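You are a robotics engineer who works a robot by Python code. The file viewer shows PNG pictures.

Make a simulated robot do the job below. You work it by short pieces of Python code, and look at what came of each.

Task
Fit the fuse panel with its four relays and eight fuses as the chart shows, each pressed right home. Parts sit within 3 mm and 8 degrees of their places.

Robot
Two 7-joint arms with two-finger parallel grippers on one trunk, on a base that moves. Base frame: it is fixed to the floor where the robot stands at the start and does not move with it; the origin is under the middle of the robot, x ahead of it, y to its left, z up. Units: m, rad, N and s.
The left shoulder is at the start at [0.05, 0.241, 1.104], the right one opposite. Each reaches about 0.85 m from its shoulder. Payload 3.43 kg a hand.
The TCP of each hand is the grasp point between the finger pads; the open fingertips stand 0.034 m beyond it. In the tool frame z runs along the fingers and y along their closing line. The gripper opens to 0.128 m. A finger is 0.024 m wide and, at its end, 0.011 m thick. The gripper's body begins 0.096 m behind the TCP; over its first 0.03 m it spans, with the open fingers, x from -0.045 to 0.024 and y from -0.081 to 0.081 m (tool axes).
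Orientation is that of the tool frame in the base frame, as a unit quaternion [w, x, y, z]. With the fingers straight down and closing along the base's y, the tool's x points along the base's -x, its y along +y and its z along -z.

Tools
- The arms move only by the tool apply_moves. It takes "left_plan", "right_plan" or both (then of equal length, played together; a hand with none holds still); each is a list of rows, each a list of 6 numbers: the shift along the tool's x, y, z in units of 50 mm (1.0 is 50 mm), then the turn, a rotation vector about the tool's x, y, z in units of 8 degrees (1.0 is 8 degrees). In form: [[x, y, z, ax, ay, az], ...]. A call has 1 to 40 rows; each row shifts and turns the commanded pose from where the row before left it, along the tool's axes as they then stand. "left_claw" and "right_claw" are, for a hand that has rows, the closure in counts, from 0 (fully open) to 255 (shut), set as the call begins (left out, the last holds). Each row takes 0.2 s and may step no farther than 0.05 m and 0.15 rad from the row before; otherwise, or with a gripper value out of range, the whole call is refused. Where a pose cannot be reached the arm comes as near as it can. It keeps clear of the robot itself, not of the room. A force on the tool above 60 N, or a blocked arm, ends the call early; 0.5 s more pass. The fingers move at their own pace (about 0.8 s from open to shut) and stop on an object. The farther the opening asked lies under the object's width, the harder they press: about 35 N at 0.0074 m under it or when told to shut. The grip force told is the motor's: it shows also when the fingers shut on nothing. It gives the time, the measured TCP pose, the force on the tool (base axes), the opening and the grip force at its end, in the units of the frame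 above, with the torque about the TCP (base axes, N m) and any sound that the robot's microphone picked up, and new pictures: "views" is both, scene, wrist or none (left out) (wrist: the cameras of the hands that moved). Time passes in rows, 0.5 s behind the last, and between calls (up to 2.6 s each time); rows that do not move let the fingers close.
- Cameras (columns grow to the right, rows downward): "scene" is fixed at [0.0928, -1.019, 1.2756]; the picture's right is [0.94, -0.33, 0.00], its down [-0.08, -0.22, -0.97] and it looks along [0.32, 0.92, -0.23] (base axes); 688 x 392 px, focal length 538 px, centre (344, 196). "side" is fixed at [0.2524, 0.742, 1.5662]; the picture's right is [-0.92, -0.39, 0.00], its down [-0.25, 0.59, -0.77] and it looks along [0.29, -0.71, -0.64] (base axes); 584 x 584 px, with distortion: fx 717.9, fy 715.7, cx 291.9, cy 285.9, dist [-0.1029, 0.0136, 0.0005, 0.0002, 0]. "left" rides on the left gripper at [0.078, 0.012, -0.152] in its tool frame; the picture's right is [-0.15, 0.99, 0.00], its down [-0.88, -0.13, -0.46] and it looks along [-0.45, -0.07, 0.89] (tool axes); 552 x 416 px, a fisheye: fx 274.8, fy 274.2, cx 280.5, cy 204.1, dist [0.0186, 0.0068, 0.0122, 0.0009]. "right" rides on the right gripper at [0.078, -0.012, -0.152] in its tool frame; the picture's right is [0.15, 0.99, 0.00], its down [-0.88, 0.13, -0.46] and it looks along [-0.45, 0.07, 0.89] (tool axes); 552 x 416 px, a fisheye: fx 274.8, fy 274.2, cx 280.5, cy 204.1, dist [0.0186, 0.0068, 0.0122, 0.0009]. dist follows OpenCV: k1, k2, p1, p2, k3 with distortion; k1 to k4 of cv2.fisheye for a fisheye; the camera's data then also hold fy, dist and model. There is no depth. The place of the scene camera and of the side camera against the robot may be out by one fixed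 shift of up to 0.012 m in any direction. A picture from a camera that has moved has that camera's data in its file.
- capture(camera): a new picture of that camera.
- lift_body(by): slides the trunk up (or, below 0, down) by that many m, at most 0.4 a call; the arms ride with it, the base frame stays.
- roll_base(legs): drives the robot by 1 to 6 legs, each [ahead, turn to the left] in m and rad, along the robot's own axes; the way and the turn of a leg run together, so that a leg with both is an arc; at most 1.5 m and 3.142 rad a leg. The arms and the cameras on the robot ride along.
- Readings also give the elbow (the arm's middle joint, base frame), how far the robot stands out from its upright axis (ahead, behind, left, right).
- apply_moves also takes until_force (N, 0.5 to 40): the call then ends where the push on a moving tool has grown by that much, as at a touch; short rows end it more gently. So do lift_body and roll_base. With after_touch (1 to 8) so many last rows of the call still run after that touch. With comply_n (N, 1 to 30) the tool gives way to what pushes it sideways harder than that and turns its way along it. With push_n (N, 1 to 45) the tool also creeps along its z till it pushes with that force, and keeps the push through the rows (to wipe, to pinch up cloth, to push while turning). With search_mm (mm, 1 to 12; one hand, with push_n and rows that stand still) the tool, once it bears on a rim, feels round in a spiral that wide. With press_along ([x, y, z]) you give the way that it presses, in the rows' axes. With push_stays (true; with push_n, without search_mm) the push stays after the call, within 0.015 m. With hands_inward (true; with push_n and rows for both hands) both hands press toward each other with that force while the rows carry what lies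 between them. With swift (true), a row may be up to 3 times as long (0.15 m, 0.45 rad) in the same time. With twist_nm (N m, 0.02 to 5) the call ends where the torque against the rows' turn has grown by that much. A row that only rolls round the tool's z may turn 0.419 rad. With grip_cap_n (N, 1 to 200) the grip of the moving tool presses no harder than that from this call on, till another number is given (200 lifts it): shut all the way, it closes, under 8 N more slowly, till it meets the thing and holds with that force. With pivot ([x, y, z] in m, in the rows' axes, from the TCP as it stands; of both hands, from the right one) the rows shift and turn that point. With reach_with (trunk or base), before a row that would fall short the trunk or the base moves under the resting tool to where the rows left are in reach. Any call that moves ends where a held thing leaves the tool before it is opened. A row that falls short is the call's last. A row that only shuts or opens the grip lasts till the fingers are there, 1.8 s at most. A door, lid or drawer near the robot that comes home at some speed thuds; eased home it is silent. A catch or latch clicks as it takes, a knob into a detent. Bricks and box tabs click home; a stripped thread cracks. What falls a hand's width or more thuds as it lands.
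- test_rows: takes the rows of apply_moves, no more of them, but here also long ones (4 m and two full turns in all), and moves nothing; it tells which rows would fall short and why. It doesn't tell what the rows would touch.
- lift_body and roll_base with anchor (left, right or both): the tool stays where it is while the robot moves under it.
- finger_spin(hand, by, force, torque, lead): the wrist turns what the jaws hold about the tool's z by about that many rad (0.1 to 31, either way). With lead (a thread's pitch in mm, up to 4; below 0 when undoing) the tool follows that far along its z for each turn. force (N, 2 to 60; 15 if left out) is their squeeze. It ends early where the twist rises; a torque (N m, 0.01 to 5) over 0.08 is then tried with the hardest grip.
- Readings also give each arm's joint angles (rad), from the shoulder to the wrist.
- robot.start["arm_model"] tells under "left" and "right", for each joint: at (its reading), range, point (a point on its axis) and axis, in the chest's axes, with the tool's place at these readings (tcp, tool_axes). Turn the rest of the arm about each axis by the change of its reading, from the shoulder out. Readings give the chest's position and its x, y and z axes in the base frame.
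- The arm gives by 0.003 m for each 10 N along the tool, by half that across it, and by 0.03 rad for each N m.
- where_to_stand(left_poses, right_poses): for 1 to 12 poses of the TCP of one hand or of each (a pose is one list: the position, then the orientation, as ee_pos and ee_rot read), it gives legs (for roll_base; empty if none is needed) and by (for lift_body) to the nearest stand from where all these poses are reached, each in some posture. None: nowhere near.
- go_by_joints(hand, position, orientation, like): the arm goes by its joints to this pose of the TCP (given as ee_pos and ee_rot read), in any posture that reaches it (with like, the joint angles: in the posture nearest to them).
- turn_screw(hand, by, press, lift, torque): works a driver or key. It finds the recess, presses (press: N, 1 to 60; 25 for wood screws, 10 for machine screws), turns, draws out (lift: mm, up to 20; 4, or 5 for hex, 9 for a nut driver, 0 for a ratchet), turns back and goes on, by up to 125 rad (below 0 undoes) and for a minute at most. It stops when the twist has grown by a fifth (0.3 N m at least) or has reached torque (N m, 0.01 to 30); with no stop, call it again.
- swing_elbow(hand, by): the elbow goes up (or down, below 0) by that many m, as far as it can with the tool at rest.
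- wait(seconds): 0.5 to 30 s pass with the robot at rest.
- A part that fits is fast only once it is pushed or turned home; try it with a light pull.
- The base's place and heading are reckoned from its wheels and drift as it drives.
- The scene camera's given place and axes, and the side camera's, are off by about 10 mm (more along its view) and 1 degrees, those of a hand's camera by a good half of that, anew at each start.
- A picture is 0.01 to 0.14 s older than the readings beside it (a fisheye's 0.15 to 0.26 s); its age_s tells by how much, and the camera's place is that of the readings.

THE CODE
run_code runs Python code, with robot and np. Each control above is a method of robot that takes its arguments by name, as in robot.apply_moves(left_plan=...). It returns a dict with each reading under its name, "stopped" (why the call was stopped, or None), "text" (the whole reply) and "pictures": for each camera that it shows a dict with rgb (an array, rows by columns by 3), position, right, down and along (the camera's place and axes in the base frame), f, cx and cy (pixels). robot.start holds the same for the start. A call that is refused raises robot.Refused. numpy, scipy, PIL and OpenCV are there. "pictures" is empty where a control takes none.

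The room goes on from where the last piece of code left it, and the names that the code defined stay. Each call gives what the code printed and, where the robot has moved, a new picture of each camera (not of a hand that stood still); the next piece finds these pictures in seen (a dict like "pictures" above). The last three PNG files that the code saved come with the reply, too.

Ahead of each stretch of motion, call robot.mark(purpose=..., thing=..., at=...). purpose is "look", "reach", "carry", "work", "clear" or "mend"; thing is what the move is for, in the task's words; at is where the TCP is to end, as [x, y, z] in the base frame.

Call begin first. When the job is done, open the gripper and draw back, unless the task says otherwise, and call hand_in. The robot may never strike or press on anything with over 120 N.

Request:
begin()

```text
The code runs in /workdir/runs/start0.
time: 0.0
left_ee_pos: [0.3679, 0.2419, 1.0888]
left_ee_rot: [0.001, -0.001, 1.0, 0.0]
left_contact_force: [0.1, -1.3, 0.0]
left_moment: [0.05, 0.04, 0.01]
left_opening: 0.1281
left_gripper_force: 0.1
left_joint angles: [-0.394, 2.356, 0.833, 1.902, -0.81, 1.569, -2.33]
left_elbow: [0.1522, 0.4503, 1.3104]
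right_ee_pos: [0.3023, -0.0435, 1.1955]
right_ee_rot: [0.0, 0.0, 1.0, 0.001]
right_contact_force: [1.0, 0.7, -0.1]
right_moment: [0.04, 0.03, -0.03]
right_opening: 0.1281
right_gripper_force: 0.2
right_joint angles: [2.218, 0.286, -1.22, 1.583, -0.869, 2.011, -1.566]
right_elbow: [0.288, -0.3105, 1.2946]
trunk travel left (down, up): [-0.275, 0.126]
robot x, y, heading: [0.0004, 0.0021, 0.001]
stands out: [0.416, 0.28, 0.524, 0.376]
chest position: [0.0011, 0.0004, 1.1033]
chest axes: [[1.0, 0.0, 0.0], [0.0, 1.0, 0.0], [0.0, 0.0, 1.0]]
at 0 s; pictures: scene, right, left, side
```

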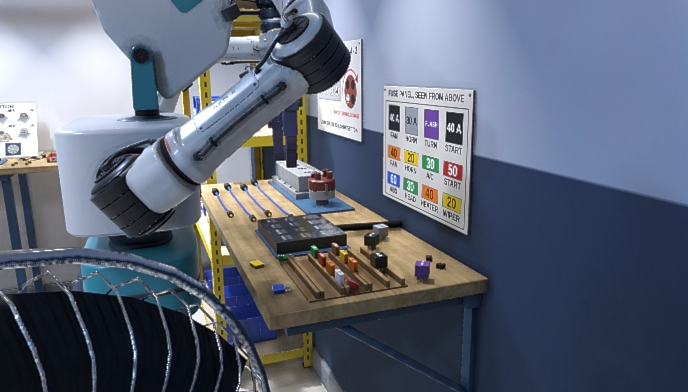

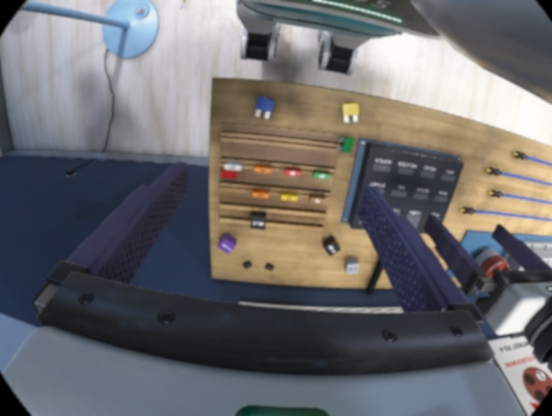

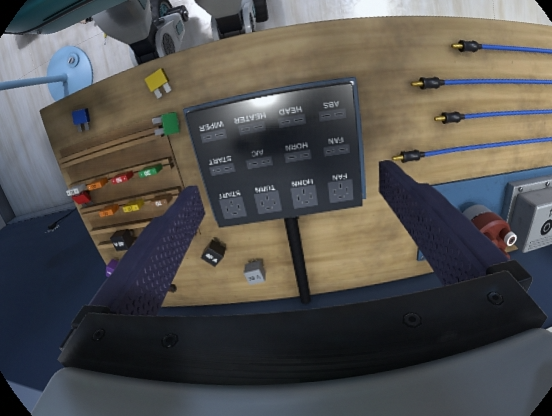

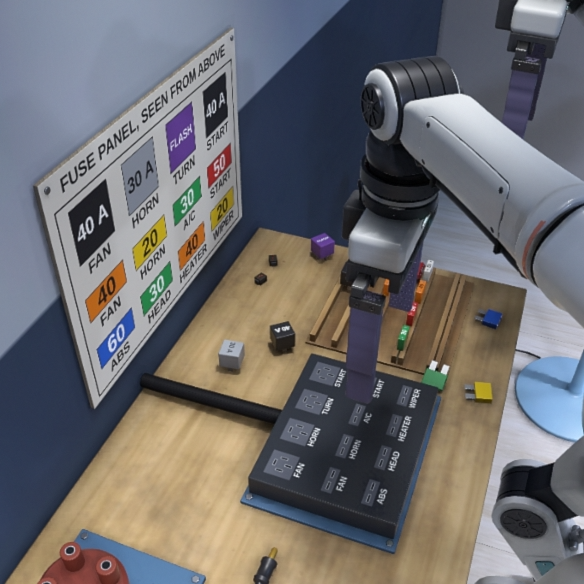

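```python
import numpy as np, cv2
from PIL import Image
print(robot.start.keys())
P=robot.start['pictures']
for k,v in P.items():
    print(k,{a:(b if a!='rgb' else b.shape) for a,b in v.items()})
def up(img,box,s,name):
    x0,y0,x1,y1=box
    im=Image.fromarray(img[y0:y1,x0:x1]).resize(((x1-x0)*s,(y1-y0)*s),Image.BICUBIC); im.save(name)
up(P['scene']['rgb'],(190,70,500,340),4,'a.png')
up(P['side']['rgb'],(200,200,540,560),3,'b.png')
up(P['left']['rgb'],(40,50,400,310),4,'c.png')
print(robot.start['arm_model'])
```

```text
dict_keys(['stopped', 'text', 'time', 'left_ee_pos', 'left_ee_rot', 'left_contact_force', 'left_moment', 'left_opening', 'left_gripper_force', 'left_joint angles', 'left_elbow', 'right_ee_pos', 'right_ee_rot', 'right_contact_force', 'right_moment', 'right_opening', 'right_gripper_force', 'right_joint angles', 'right_elbow', 'trunk travel left (down, up)', 'robot x, y, heading', 'stands out', 'chest position', 'chest axes', 'pictures', 'arm_model'])
scene {'position': array([ 0.0928, -1.019 ,  1.2756]), 'right': array([ 0.9435, -0.3314,  0.    ]), 'down': array([-0.0775, -0.2207, -0.9723]), 'along': array([ 0.3222,  0.9173, -0.2339]), 'f': 538.5, 'cx': 344.0, 'cy': 196.0, 'age_s': 0.036, 'rgb': (392, 688, 3)}
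right {'position': array([ 0.2224, -0.0553,  1.3479]), 'right': array([-0.1476,  0.9891,  0.0035]), 'down': array([0.8799, 0.1296, 0.4571]), 'along': array([ 0.4517,  0.0705, -0.8894]), 'f': 274.8, 'cx': 280.5, 'cy': 204.1, 'fy': 274.2, 'dist': array([0.0186, 0.0068, 0.0122, 0.0009]), 'model': 'fisheye', 'age_s': 0.194, 'rgb': (416, 552, 3)}
left {'position': array([0.2909, 0.253 , 1.2402]), 'right': array([1.477e-01, 9.891e-01, 5.000e-04]), 'down': array([ 0.8799, -0.1316,  0.4567]), 'along': array([ 0.4517, -0.067 , -0.8896]), 'f': 274.8, 'cx': 280.5, 'cy': 204.1, 'fy': 274.2, 'dist': array([0.0186, 0.0068, 0.0122, 0.0009]), 'model': 'fisheye', 'age_s': 0.21, 'rgb': (416, 552, 3)}
side {'position': array([0.2524, 0.742 , 1.5662]), 'right': array([-0.9229, -0.3851,  0.    ]), 'down': array([-0.2479,  0.594 , -0.7653]), 'along': array([ 0.2947, -0.7063, -0.6436]), 'f': 717.9, 'cx': 291.9, 'cy': 285.9, 'fy': 715.7, 'dist': array([-0.1029,  0.0136,  0.0005,  0.0002,  0.    ]), 'model': 'radial', 'age_s': 0.048, 'rgb': (584, 584, 3)}
{'left': {'at': [-0.39514, 2.35602, 0.83322, 1.90293, -0.80983, 1.56957, -2.32932], 'range': [[-1.15192, 2.96706], [-0.40143, 2.56563], [-2.56563, 2.56563], [0.03491, 2.51327], [-2.86234, 2.86234], [-2.00713, 2.00713], [-3.00197, 3.00197]], 'point': [[0.05, 0.1767, 0.0], [0.05, 0.2411, 0.0], [0.0753, 0.3069, 0.0607], [0.1508, 0.4499, 0.2067], [0.2274, 0.3903, 0.2205], [0.3679, 0.2423, 0.2203], [0.3679, 0.2423, 0.1653]], 'axis': [[0.0, -1.0, 0.0], [0.9229, 0.0, -0.385], [-0.2722, -0.7072, -0.6525], [0.5, 0.4754, -0.7239], [-0.6885, 0.7252, 0.0007], [0.7252, 0.6885, 0.0004], [-0.0006, 0.0001, 1.0]], 'slides': [False, False, False, False, False, False, False], 'tcp': [0.368, 0.2423, -0.0157], 'tool_axes': [[-1.0, -0.0009, -0.0006], [-0.0009, 1.0,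 -0.0001], [0.0006, -0.0001, -1.0]]}, 'right': {'at': [2.21849, 0.28676, -1.22051, 1.58249, -0.86987, 2.00992, -1.56608], 'range': [[-1.15192, 2.96706], [-0.40143, 2.56563], [-2.56563, 2.56563], [0.03491, 2.51327], [-2.86234, 2.86234], [-2.00713, 2.00713], [-3.00197, 3.00197]], 'point': [[0.05, -0.1768, 0.0], [0.05, -0.2412, 0.0], [0.1211, -0.2675, 0.0538], [0.2872, -0.3108, 0.1881], [0.3021, -0.2295, 0.2408], [0.3013, -0.045, 0.3279], [0.3013, -0.0449, 0.2729]], 'axis': [[0.0, -1.0, 0.0], [0.6033, 0.0, -0.7975], [0.7649, -0.2828, 0.5787], [-0.6441, -0.3292, 0.6905], [-0.0042, 0.9042, 0.4272], [-1.0, -0.0042, -0.0008], [0.0008, 0.0022, -1.0]], 'slides': [False, False, False, False, False, False, False], 'tcp': [0.3015, -0.0445, 0.0919], 'tool_axes': [[-1.0, 0.0005, -0.0008], [0.0005, 1.0, 0.0022], [0.0008, 0.0022, -1.0]]}}
at 0 s; pictures: a.png, b.png, c.png
```

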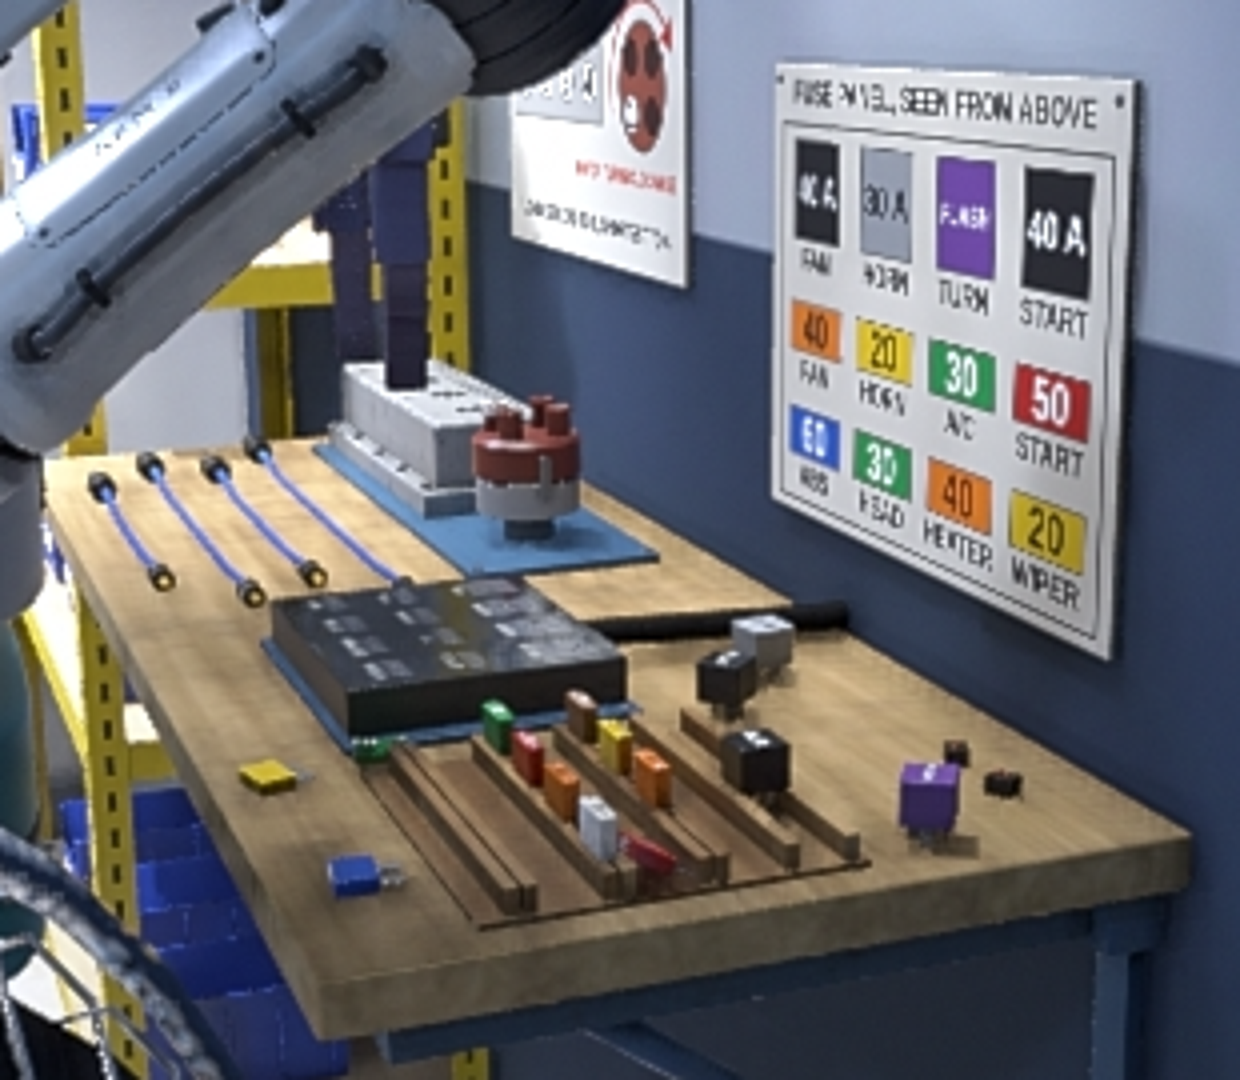

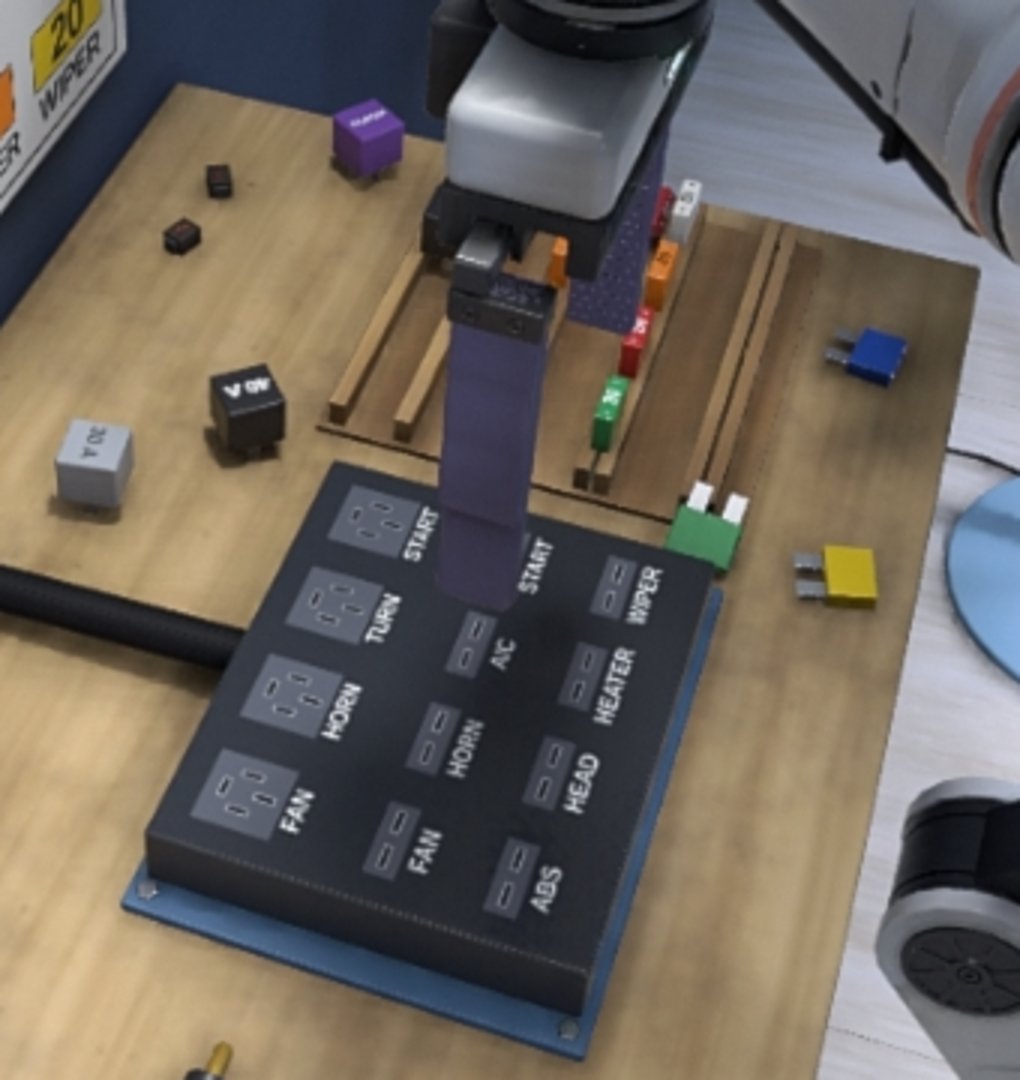

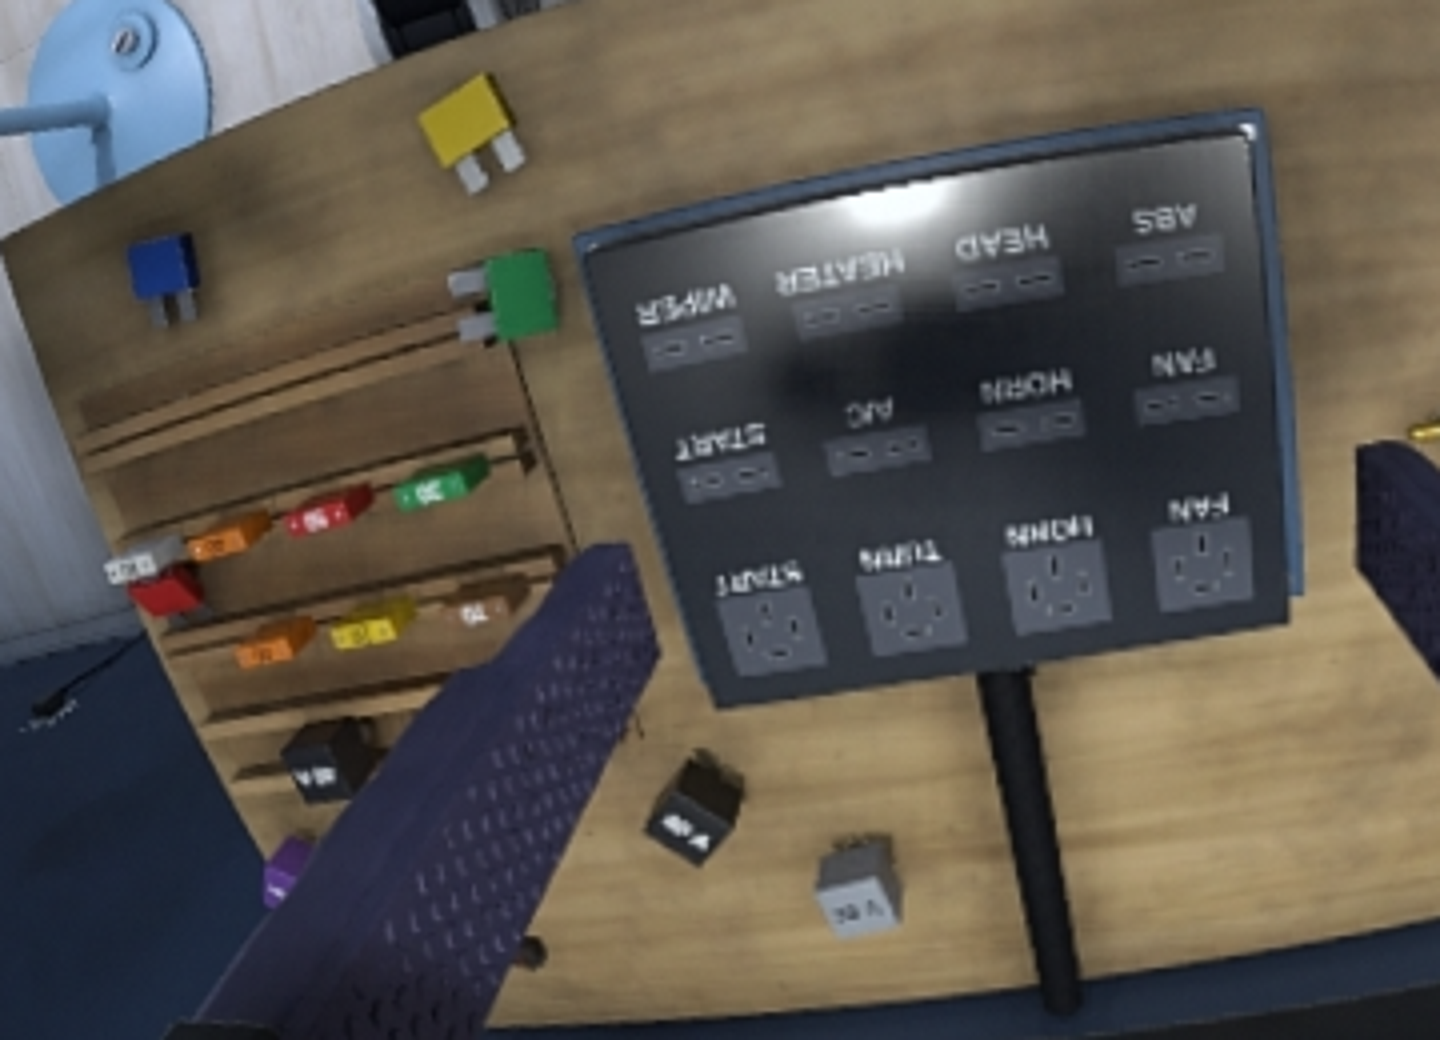

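```python
up(P['right']['rgb'],(200,70,480,300),5,'a.png')
up(P['side']['rgb'],(20,20,270,420),3,'b.png')
up(P['left']['rgb'],(50,90,190,290),7,'c.png')
```

```text
at 0 s; pictures: a.png, b.png, c.png
```

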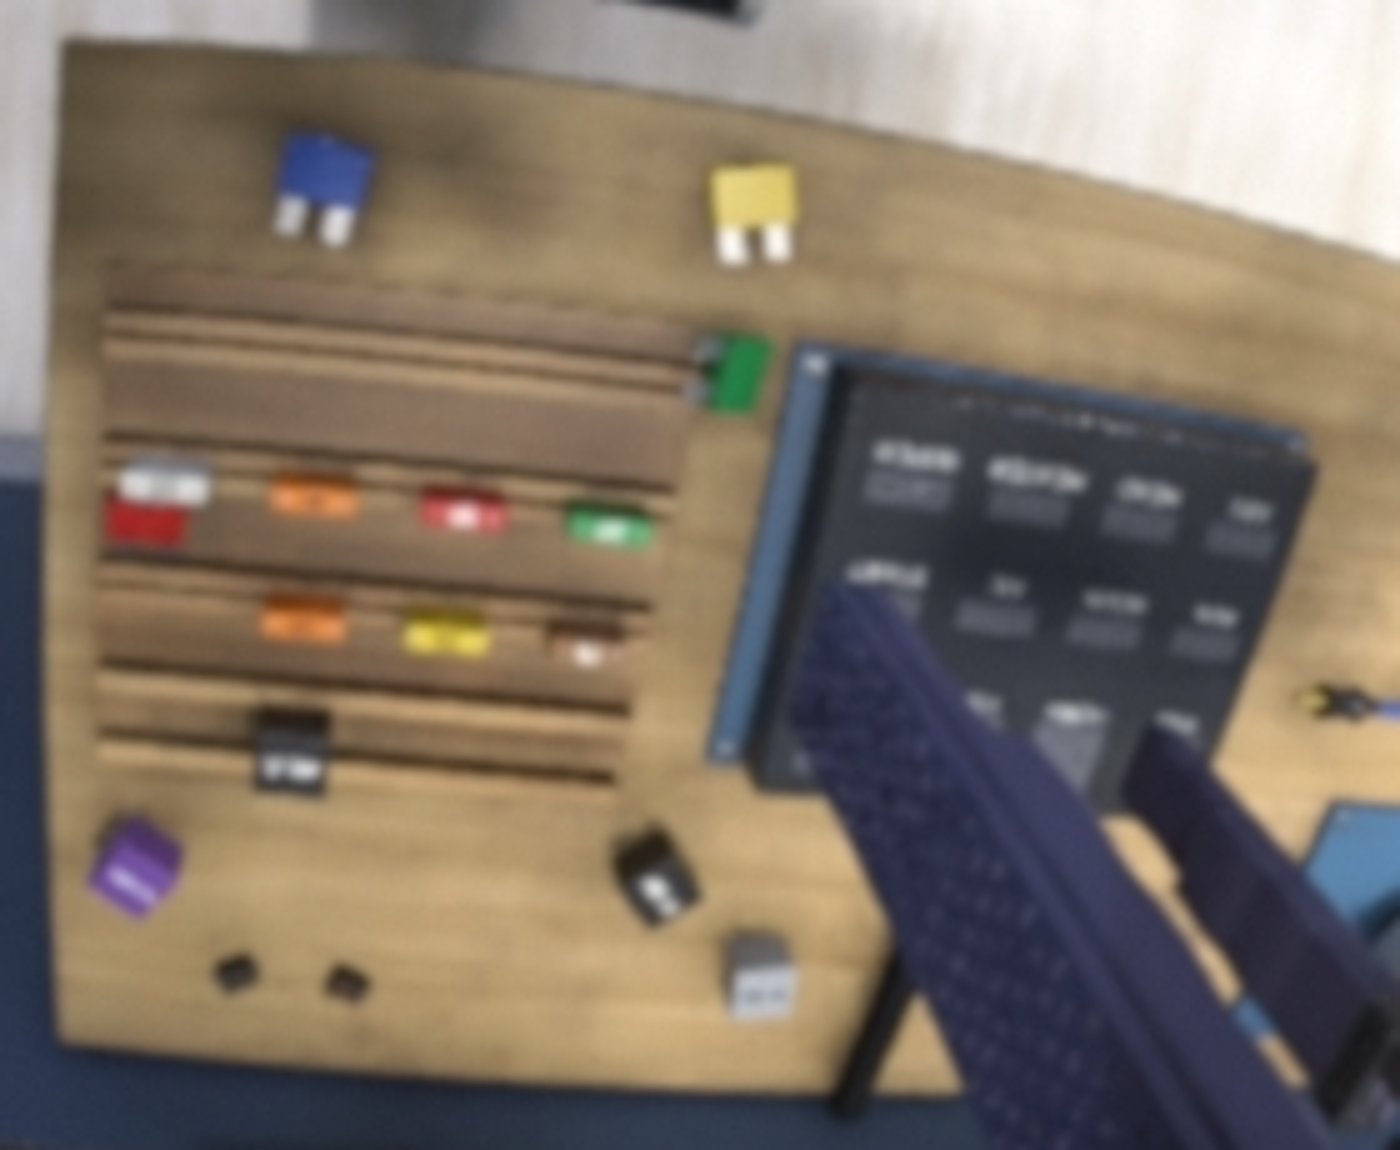

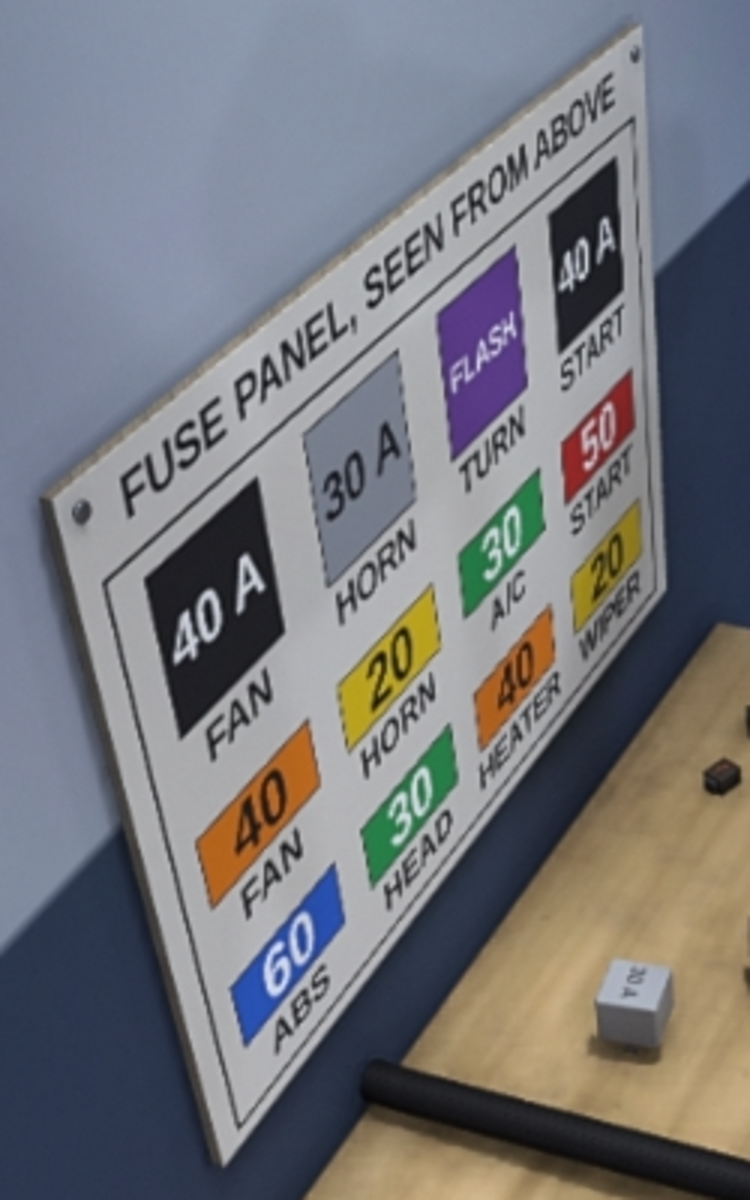

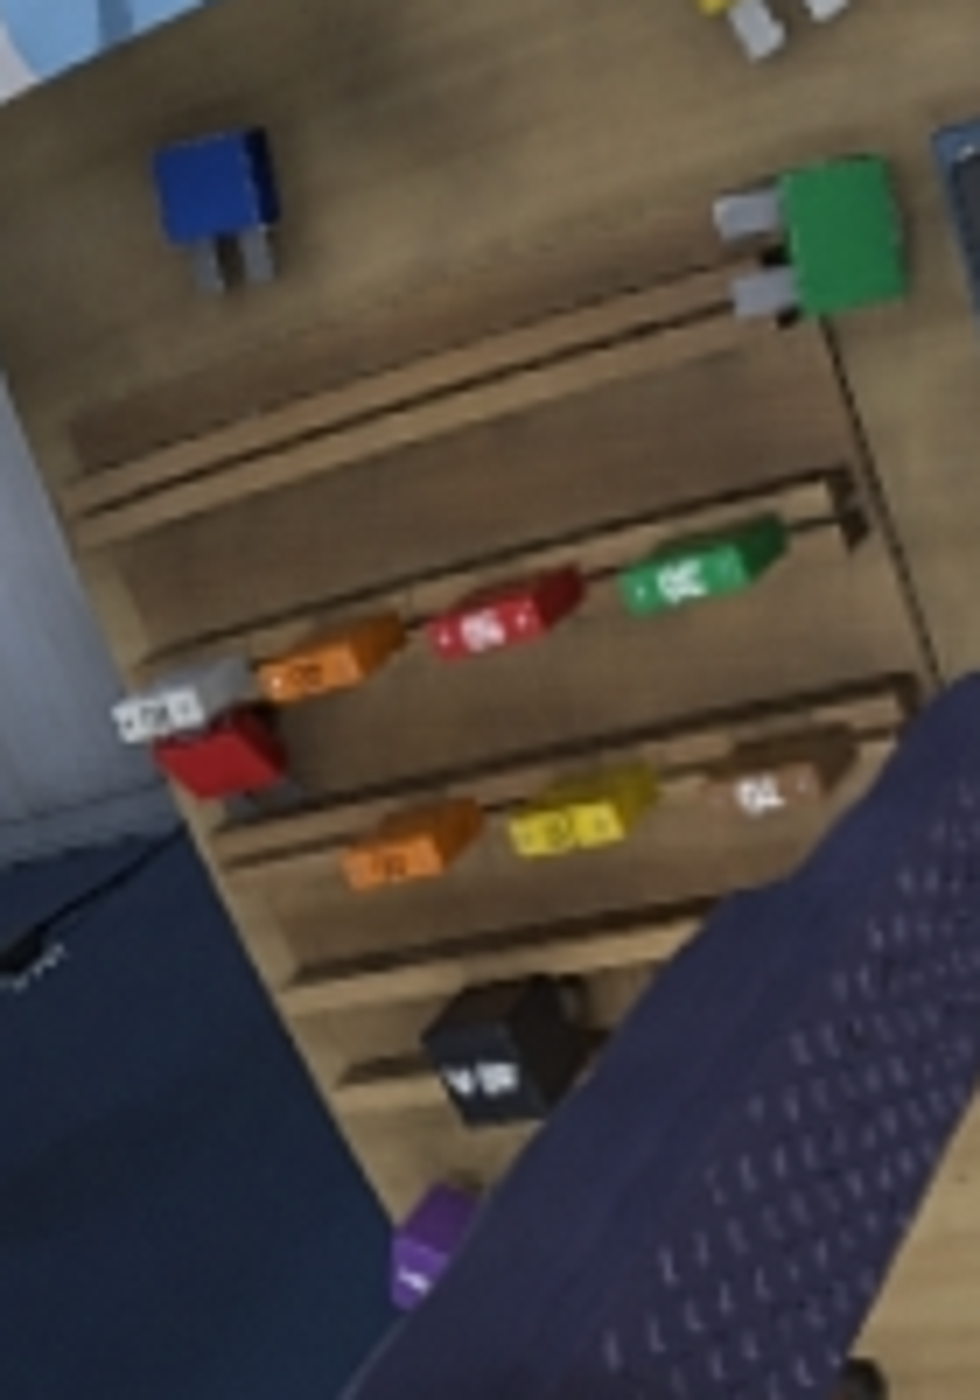

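```python
from scipy.spatial.transform import Rotation as Rot
from scipy.optimize import least_squares
np.set_printoptions(precision=4,suppress=True,linewidth=150)
def camR(c):
    M=np.array([c['right'],c['down'],c['along']]).T
    u,s,vt=np.linalg.svd(M); return u@vt
def proj_cam(c,X):
    X=np.atleast_2d(X); x=X[:,0]/X[:,2]; y=X[:,1]/X[:,2]
    m=c.get('model'); fy=c.get('fy',c['f'])
    if m=='fisheye':
        rr=np.hypot(X[:,0],X[:,1]); th=np.arctan2(rr,X[:,2]); k=c['dist']
        td=th*(1+k[0]*th**2+k[1]*th**4+k[2]*th**6+k[3]*th**8)
        x=td*X[:,0]/np.maximum(rr,1e-12); y=td*X[:,1]/np.maximum(rr,1e-12)
    elif m=='radial':
        k1,k2,p1,p2,k3=c['dist']; r2=x*x+y*y; d=1+k1*r2+k2*r2**2+k3*r2**3
        x,y=x*d+2*p1*x*y+p2*(r2+2*x*x), y*d+p1*(r2+2*y*y)+2*p2*x*y
    return np.stack([c['f']*x+c['cx'],fy*y+c['cy']],1)
def proj(c,X):
    return proj_cam(c,(np.atleast_2d(X)-c['position'])@camR(c))
def ray(c,uv):
    uv=np.atleast_2d(np.array(uv,float)); fy=c.get('fy',c['f'])
    K=np.array([[c['f'],0,c['cx']],[0,fy,c['cy']],[0,0,1]]); m=c.get('model')
    if m=='fisheye': p=cv2.fisheye.undistortPoints(uv[:,None,:],K,np.array(c['dist']))[:,0]
    elif m=='radial': p=cv2.undistortPoints(uv[:,None,:],K,np.array(c['dist']))[:,0]
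    else: p=(uv-[c['cx'],c['cy']])/[c['f'],fy]
    d=np.c_[p,np.ones(len(p))]@camR(c).T
    return d/np.linalg.norm(d,axis=1,keepdims=True)
def onz(c,uv,z):
    d=ray(c,uv); return c['position']+d*((z-c['position'][2])/d[:,2])[:,None]
def tri(obs):
    A=np.zeros((3,3)); b=np.zeros(3)
    for c,uv in obs:
        d=ray(c,uv)[0]; M=np.eye(3)-np.outer(d,d); A+=M; b+=M@c['position']
    X=np.linalg.solve(A,b)
    return X,[np.round(proj(c,X)[0]-uv,1) for c,uv in obs]
L=lambda x,y:(P['left'],np.array([40+x/4-.5,50+y/4-.5]))
S=lambda x,y:(P['side'],np.array([200+x/3-.5,200+y/3-.5]))
C=lambda x,y:(P['scene'],np.array([190+x/4-.5,70+y/4-.5]))
Rr=lambda x,y:(P['right'],np.array([200+x/5-.5,70+y/5-.5]))
pts={'FANr':[L(1202,566),S(245,793)],'HORNr':[L(1056,586),S(291,695)],'TURNr':[L(911,607),S(335,605)],'STARTr':[L(772,631),S(376,520)],
'FANf':[L(1186,402),S(392,840)],'ABS':[L(1169,259),S(512,878),Rr(1240,540)],'WIPER':[L(694,343),S(615,587),Rr(908,492)],
'yel':[L(466,119),S(850,572),C(268,771),Rr(754,196)],'blue':[L(160,268),S(879,352),C(353,866),Rr(327,170)],'green':[L(522,293),S(706,535),Rr(738,374)],
'g30':[L(430,492),S(611,398),C(497,707),Rr(610,530)],'r50':[L(316,520),S(639,326),C(527,738),Rr(462,516)],
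'grey':[L(858,910),S(95,442),C(762,622),Rr(763,993)],'blk':[L(688,830),S(246,386),C(727,659),Rr(660,892)],'pur':[S(368,118),C(930,768),Rr(128,882)]}
for k,o in pts.items(): print(k,*tri(o))
```

```text
FANr [0.4472 0.3095 0.9132] [array([ 0.1, -1.4]), array([-1.3, -1.2])]
HORNr [0.4486 0.2605 0.9121] [array([ 0.1, -1. ]), array([-0.8, -0.8])]
TURNr [0.4496 0.2117 0.9116] [array([ 0.1, -0.8]), array([-0.7, -0.7])]
STARTr [0.4505 0.1638 0.9136] [array([ 0.1, -1. ]), array([-0.7, -0.8])]
FANf [0.3905 0.308  0.9126] [array([-0. , -1.5]), array([-1.4, -1. ])]
ABS [0.3459 0.3029 0.9004] [array([-4.8, -1.9]), array([-1.5,  2.4]), array([1.5, 1.7])]
WIPER [0.3518 0.1518 0.8976] [array([-3.4, -0.6]), array([-2.1,  1.7]), array([1.1, 0.3])]
yel [0.266  0.0772 0.8657] [array([-2.8,  3.4]), array([-3.5,  1.5]), array([-5.5,  0.4]), array([-0.2,  2.2])]
blue [ 0.2812 -0.0718  0.8667] [array([-1.5,  2.3]), array([-3. , -0.1]), array([-5.3,  1.4]), array([0.1, 1.9])]
green [0.3265 0.0856 0.8715] [array([-3.4, -0.1]), array([-1.8,  2.3]), array([1. , 0.3])]
g30 [0.3875 0.0428 0.8979] [array([-1.7,  1.2]), array([-3.8,  0.2]), array([-4.1,  1. ]), array([-0.8,  1.7])]
r50 [ 0.3891 -0.01    0.8979] [array([-1.3,  1.2]), array([-3.7, -0.2]), array([-3.9,  1. ]), array([-0.7,  1.1])]
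grey [0.5915 0.1579 0.8956] [array([-3.3, -1.6]), array([-6.1,  1.3]), array([-3.4, -0.2]), array([-1.6,  1.8])]
blk [0.5439 0.0976 0.8939] [array([-2.5, -0.9]), array([-5. ,  1.5]), array([-3.5,  0.1]), array([-1.8,  1.9])]
pur [ 0.5653 -0.1196  0.8971] [array([-3. , -1.8]), array([-3.4,  1.7]), array([-1.1,  0.7])]
at 0 s; pictures: none, as the robot has not moved
```

```python
def quat2R(q): return Rot.from_quat([q[1],q[2],q[3],q[0]]).as_matrix()
def stack(cam,n=6):
    ims=[robot.capture(camera=cam)['pictures'][cam] for i in range(n)]
    c=dict(ims[-1]); c['rgb']=np.clip(np.mean([i['rgb'].astype(float) for i in ims],0),0,255).astype(np.uint8); return c
r=robot.capture(camera='left'); print(r.keys()); print(r['text'])
def show(c,box,s,name,pts=None,lines=None,gamma=1.0,grid=0):
    x0,y0,x1,y1=box
    img=(255*(c['rgb'][y0:y1,x0:x1]/255.)**gamma).astype(np.uint8)
    im=cv2.resize(img,None,fx=s,fy=s,interpolation=cv2.INTER_CUBIC)
    T=lambda p:(int(round(((p[0]-x0+.5)*s-.5)*16)),int(round(((p[1]-y0+.5)*s-.5)*16)))
    if pts is not None:
        for p in pts: cv2.circle(im,T(p),40,(255,0,0),-1,cv2.LINE_AA,4)
    if lines is not None:
        for l in lines:
            for a,b in zip(l[:-1],l[1:]): cv2.line(im,T(a),T(b),(0,255,255),1,cv2.LINE_AA,4)
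    Image.fromarray(im).save(name)
st=robot.start
Rl=quat2R(st['left_ee_rot']); pl=np.array(st['left_ee_pos'])
tips=np.array([[sx*.012,sy*w,.034] for sx in(-1,1) for sy in(-1,1) for w in(.064,.075)])
uv=proj(P['left'],tips@Rl.T+pl); print(uv)
show(P['left'],(60,140,260,340),6,'a.png',pts=uv,gamma=.6)
show(P['left'],(350,130,550,330),6,'b.png',pts=uv,gamma=.6)
uv=proj(P['side'],tips@Rl.T+pl)
show(P['side'],(310,240,450,430),6,'c.png',pts=uv,gamma=.7)
```

```text
dict_keys(['stopped', 'text', 'taken', 'pictures'])
taken
[[202.5787 208.8081]
 [189.8974 210.5887]
 [366.7625 186.5044]
 [380.35   184.7209]
 [194.2426 180.9391]
 [181.1476 183.1815]
 [365.9562 156.496 ]
 [380.1633 154.8834]]
at 0 s; pictures: a.png, b.png, c.png
```

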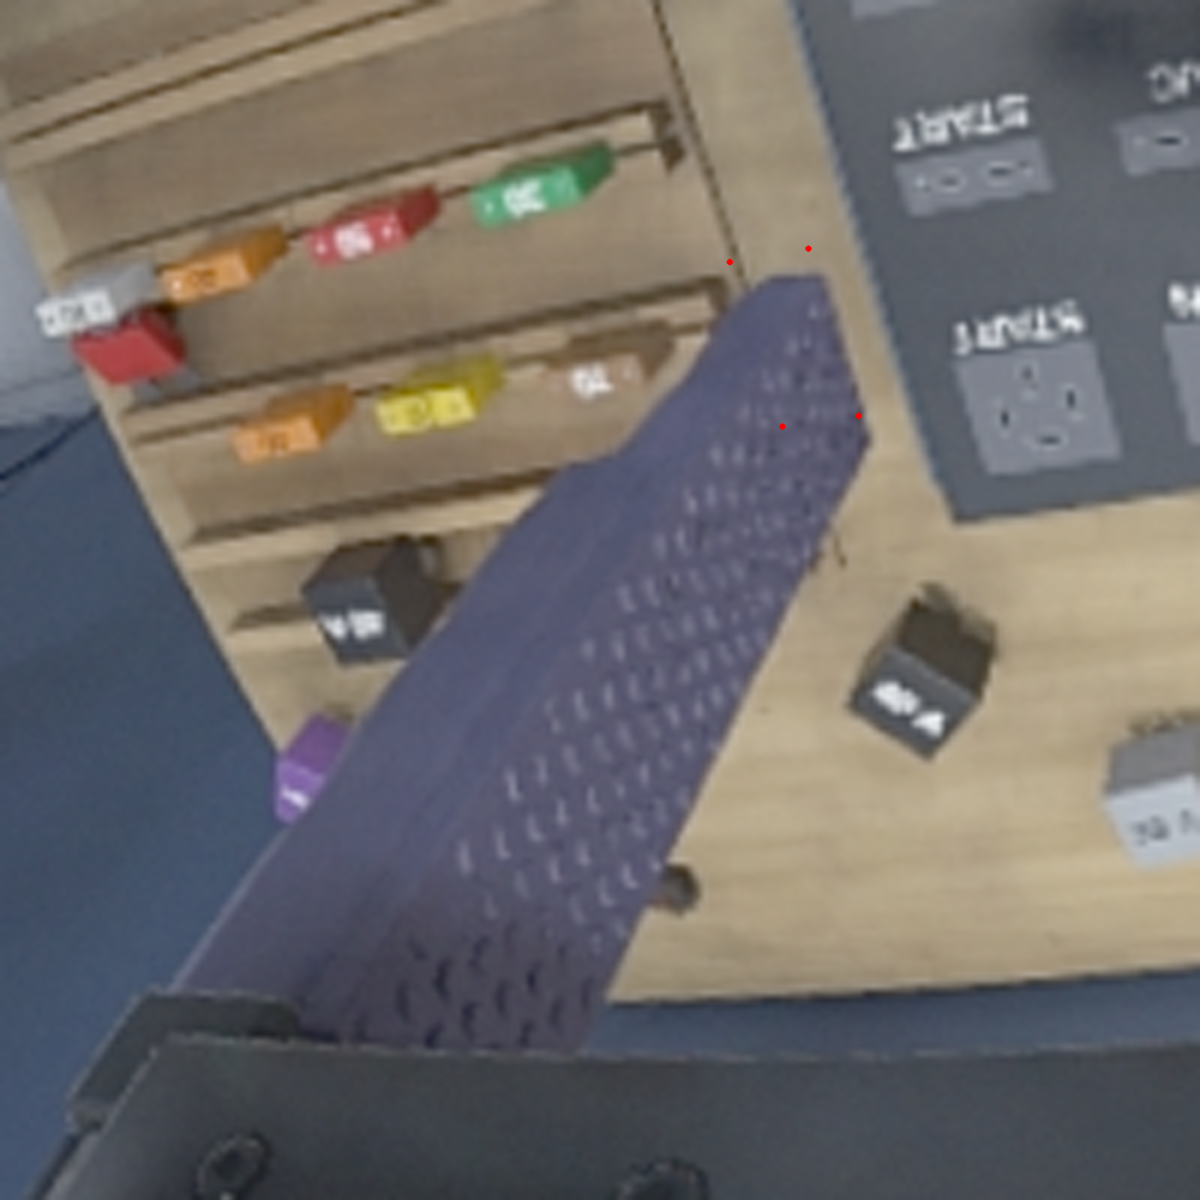

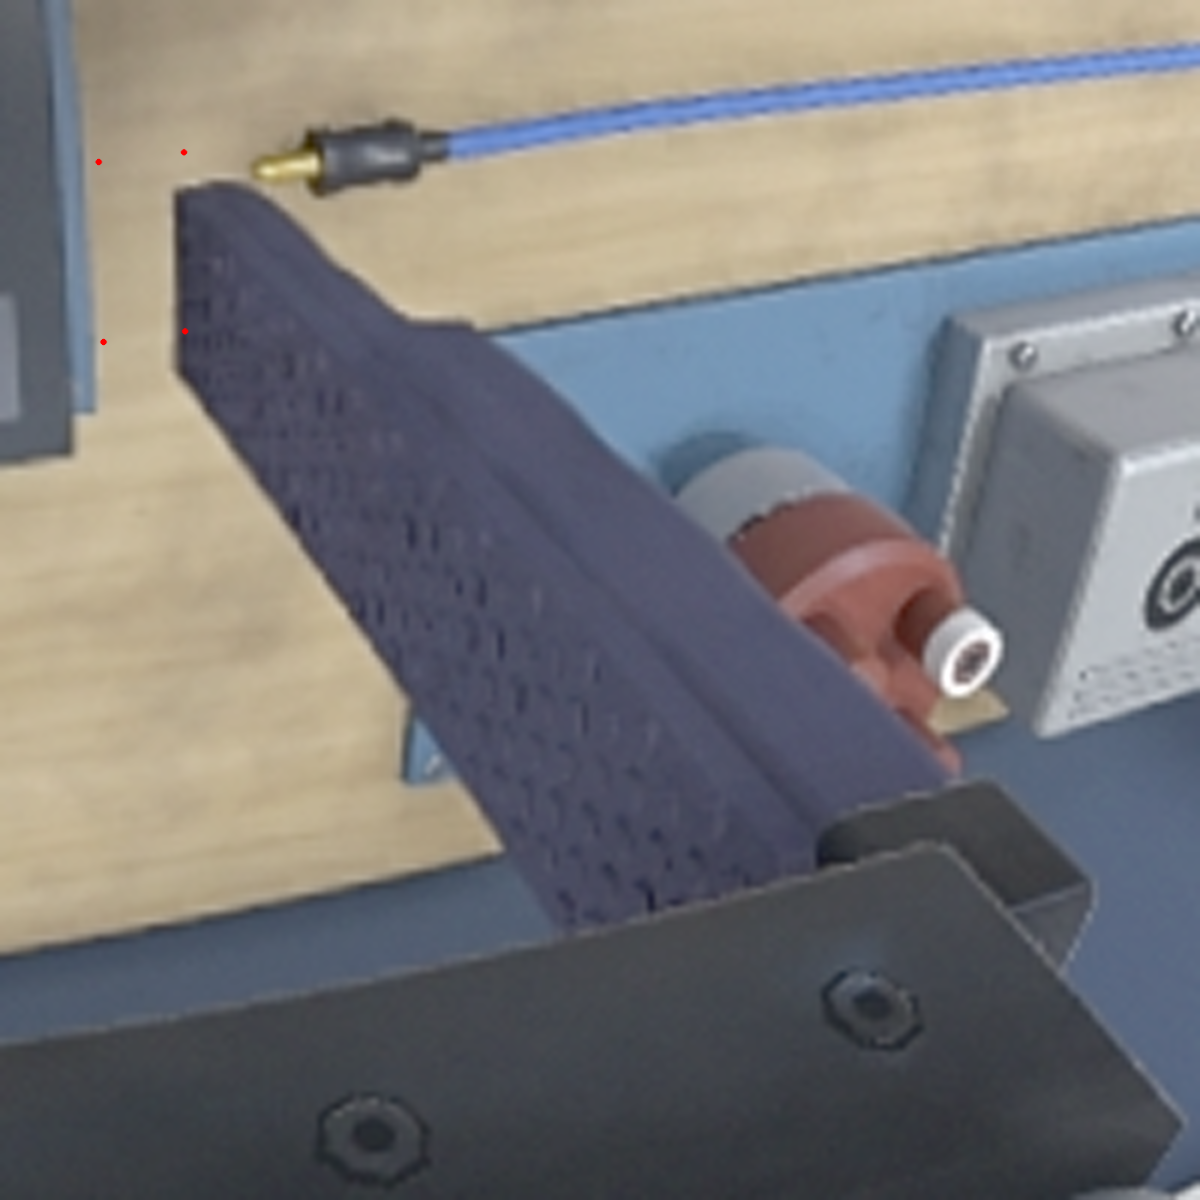

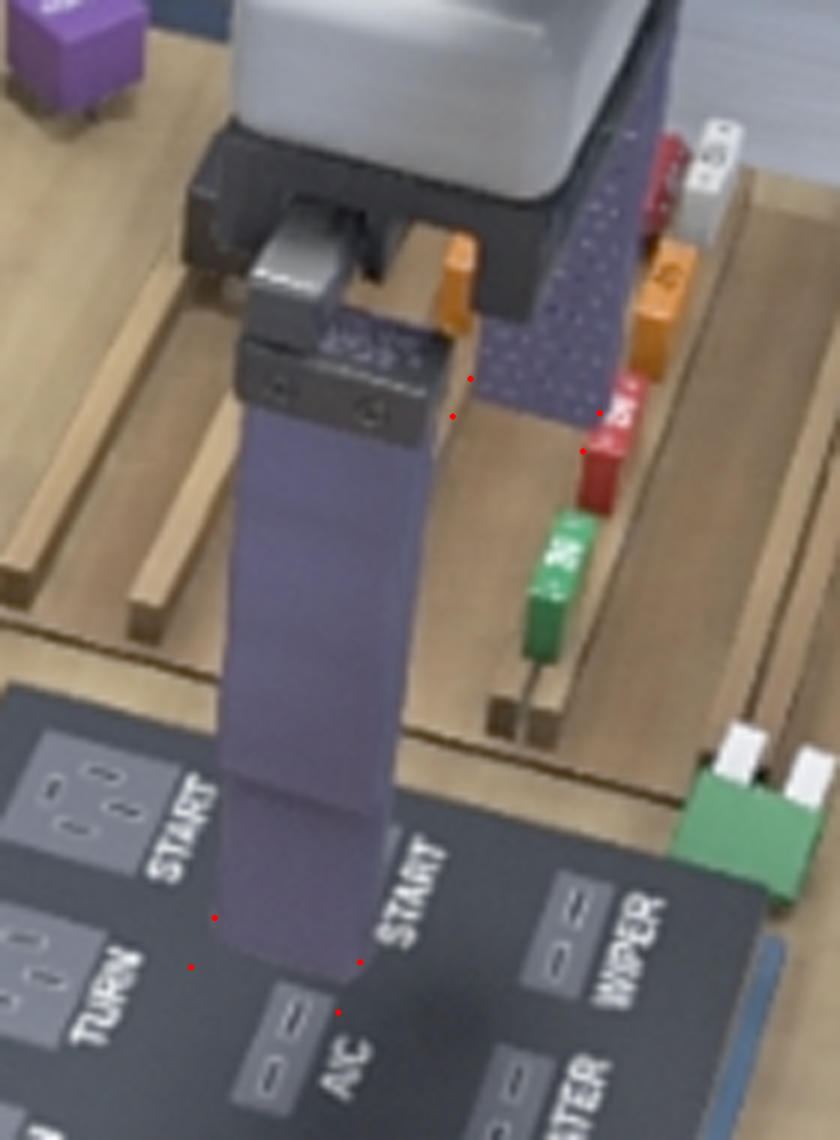

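```python
a=robot.capture(camera='left')['pictures']['left']; b=robot.capture(camera='left')['pictures']['left']
print(np.abs(a['rgb'].astype(int)-b['rgb']).mean(), np.abs(a['rgb'].astype(int)-P['left']['rgb']).mean(), a['position'],b['position'])
def rect(c,xr,yr,z,res=0.00025,gamma=1.0):
    # top view: up = +x, left = +y
    xs=np.arange(xr[1],xr[0],-res); ys=np.arange(yr[1],yr[0],-res)
    X,Y=np.meshgrid(xs,ys,indexing='ij')
    uv=proj(c,np.c_[X.ravel(),Y.ravel(),np.full(X.size,z)]).reshape(*X.shape,2).astype(np.float32)
    im=cv2.remap(c['rgb'],uv[...,0],uv[...,1],cv2.INTER_CUBIC)
    return (255*(im/255.)**gamma).astype(np.uint8)
Image.fromarray(rect(P['left'],(.30,.50),(.11,.36),.904,.0002,.7)).save('a.png')
Image.fromarray(rect(P['side'],(.30,.50),(.11,.36),.904,.0002,.7)).save('b.png')
Image.fromarray(rect(P['side'],(.50,.66),(-.17,.2),.897,.00025,.7)).save('c.png')
```

```text
4.075978086677815 5.459176711724266 [0.2909 0.253  1.2402] [0.2909 0.253  1.2402]
at 0 s; pictures: a.png, b.png, c.png
```

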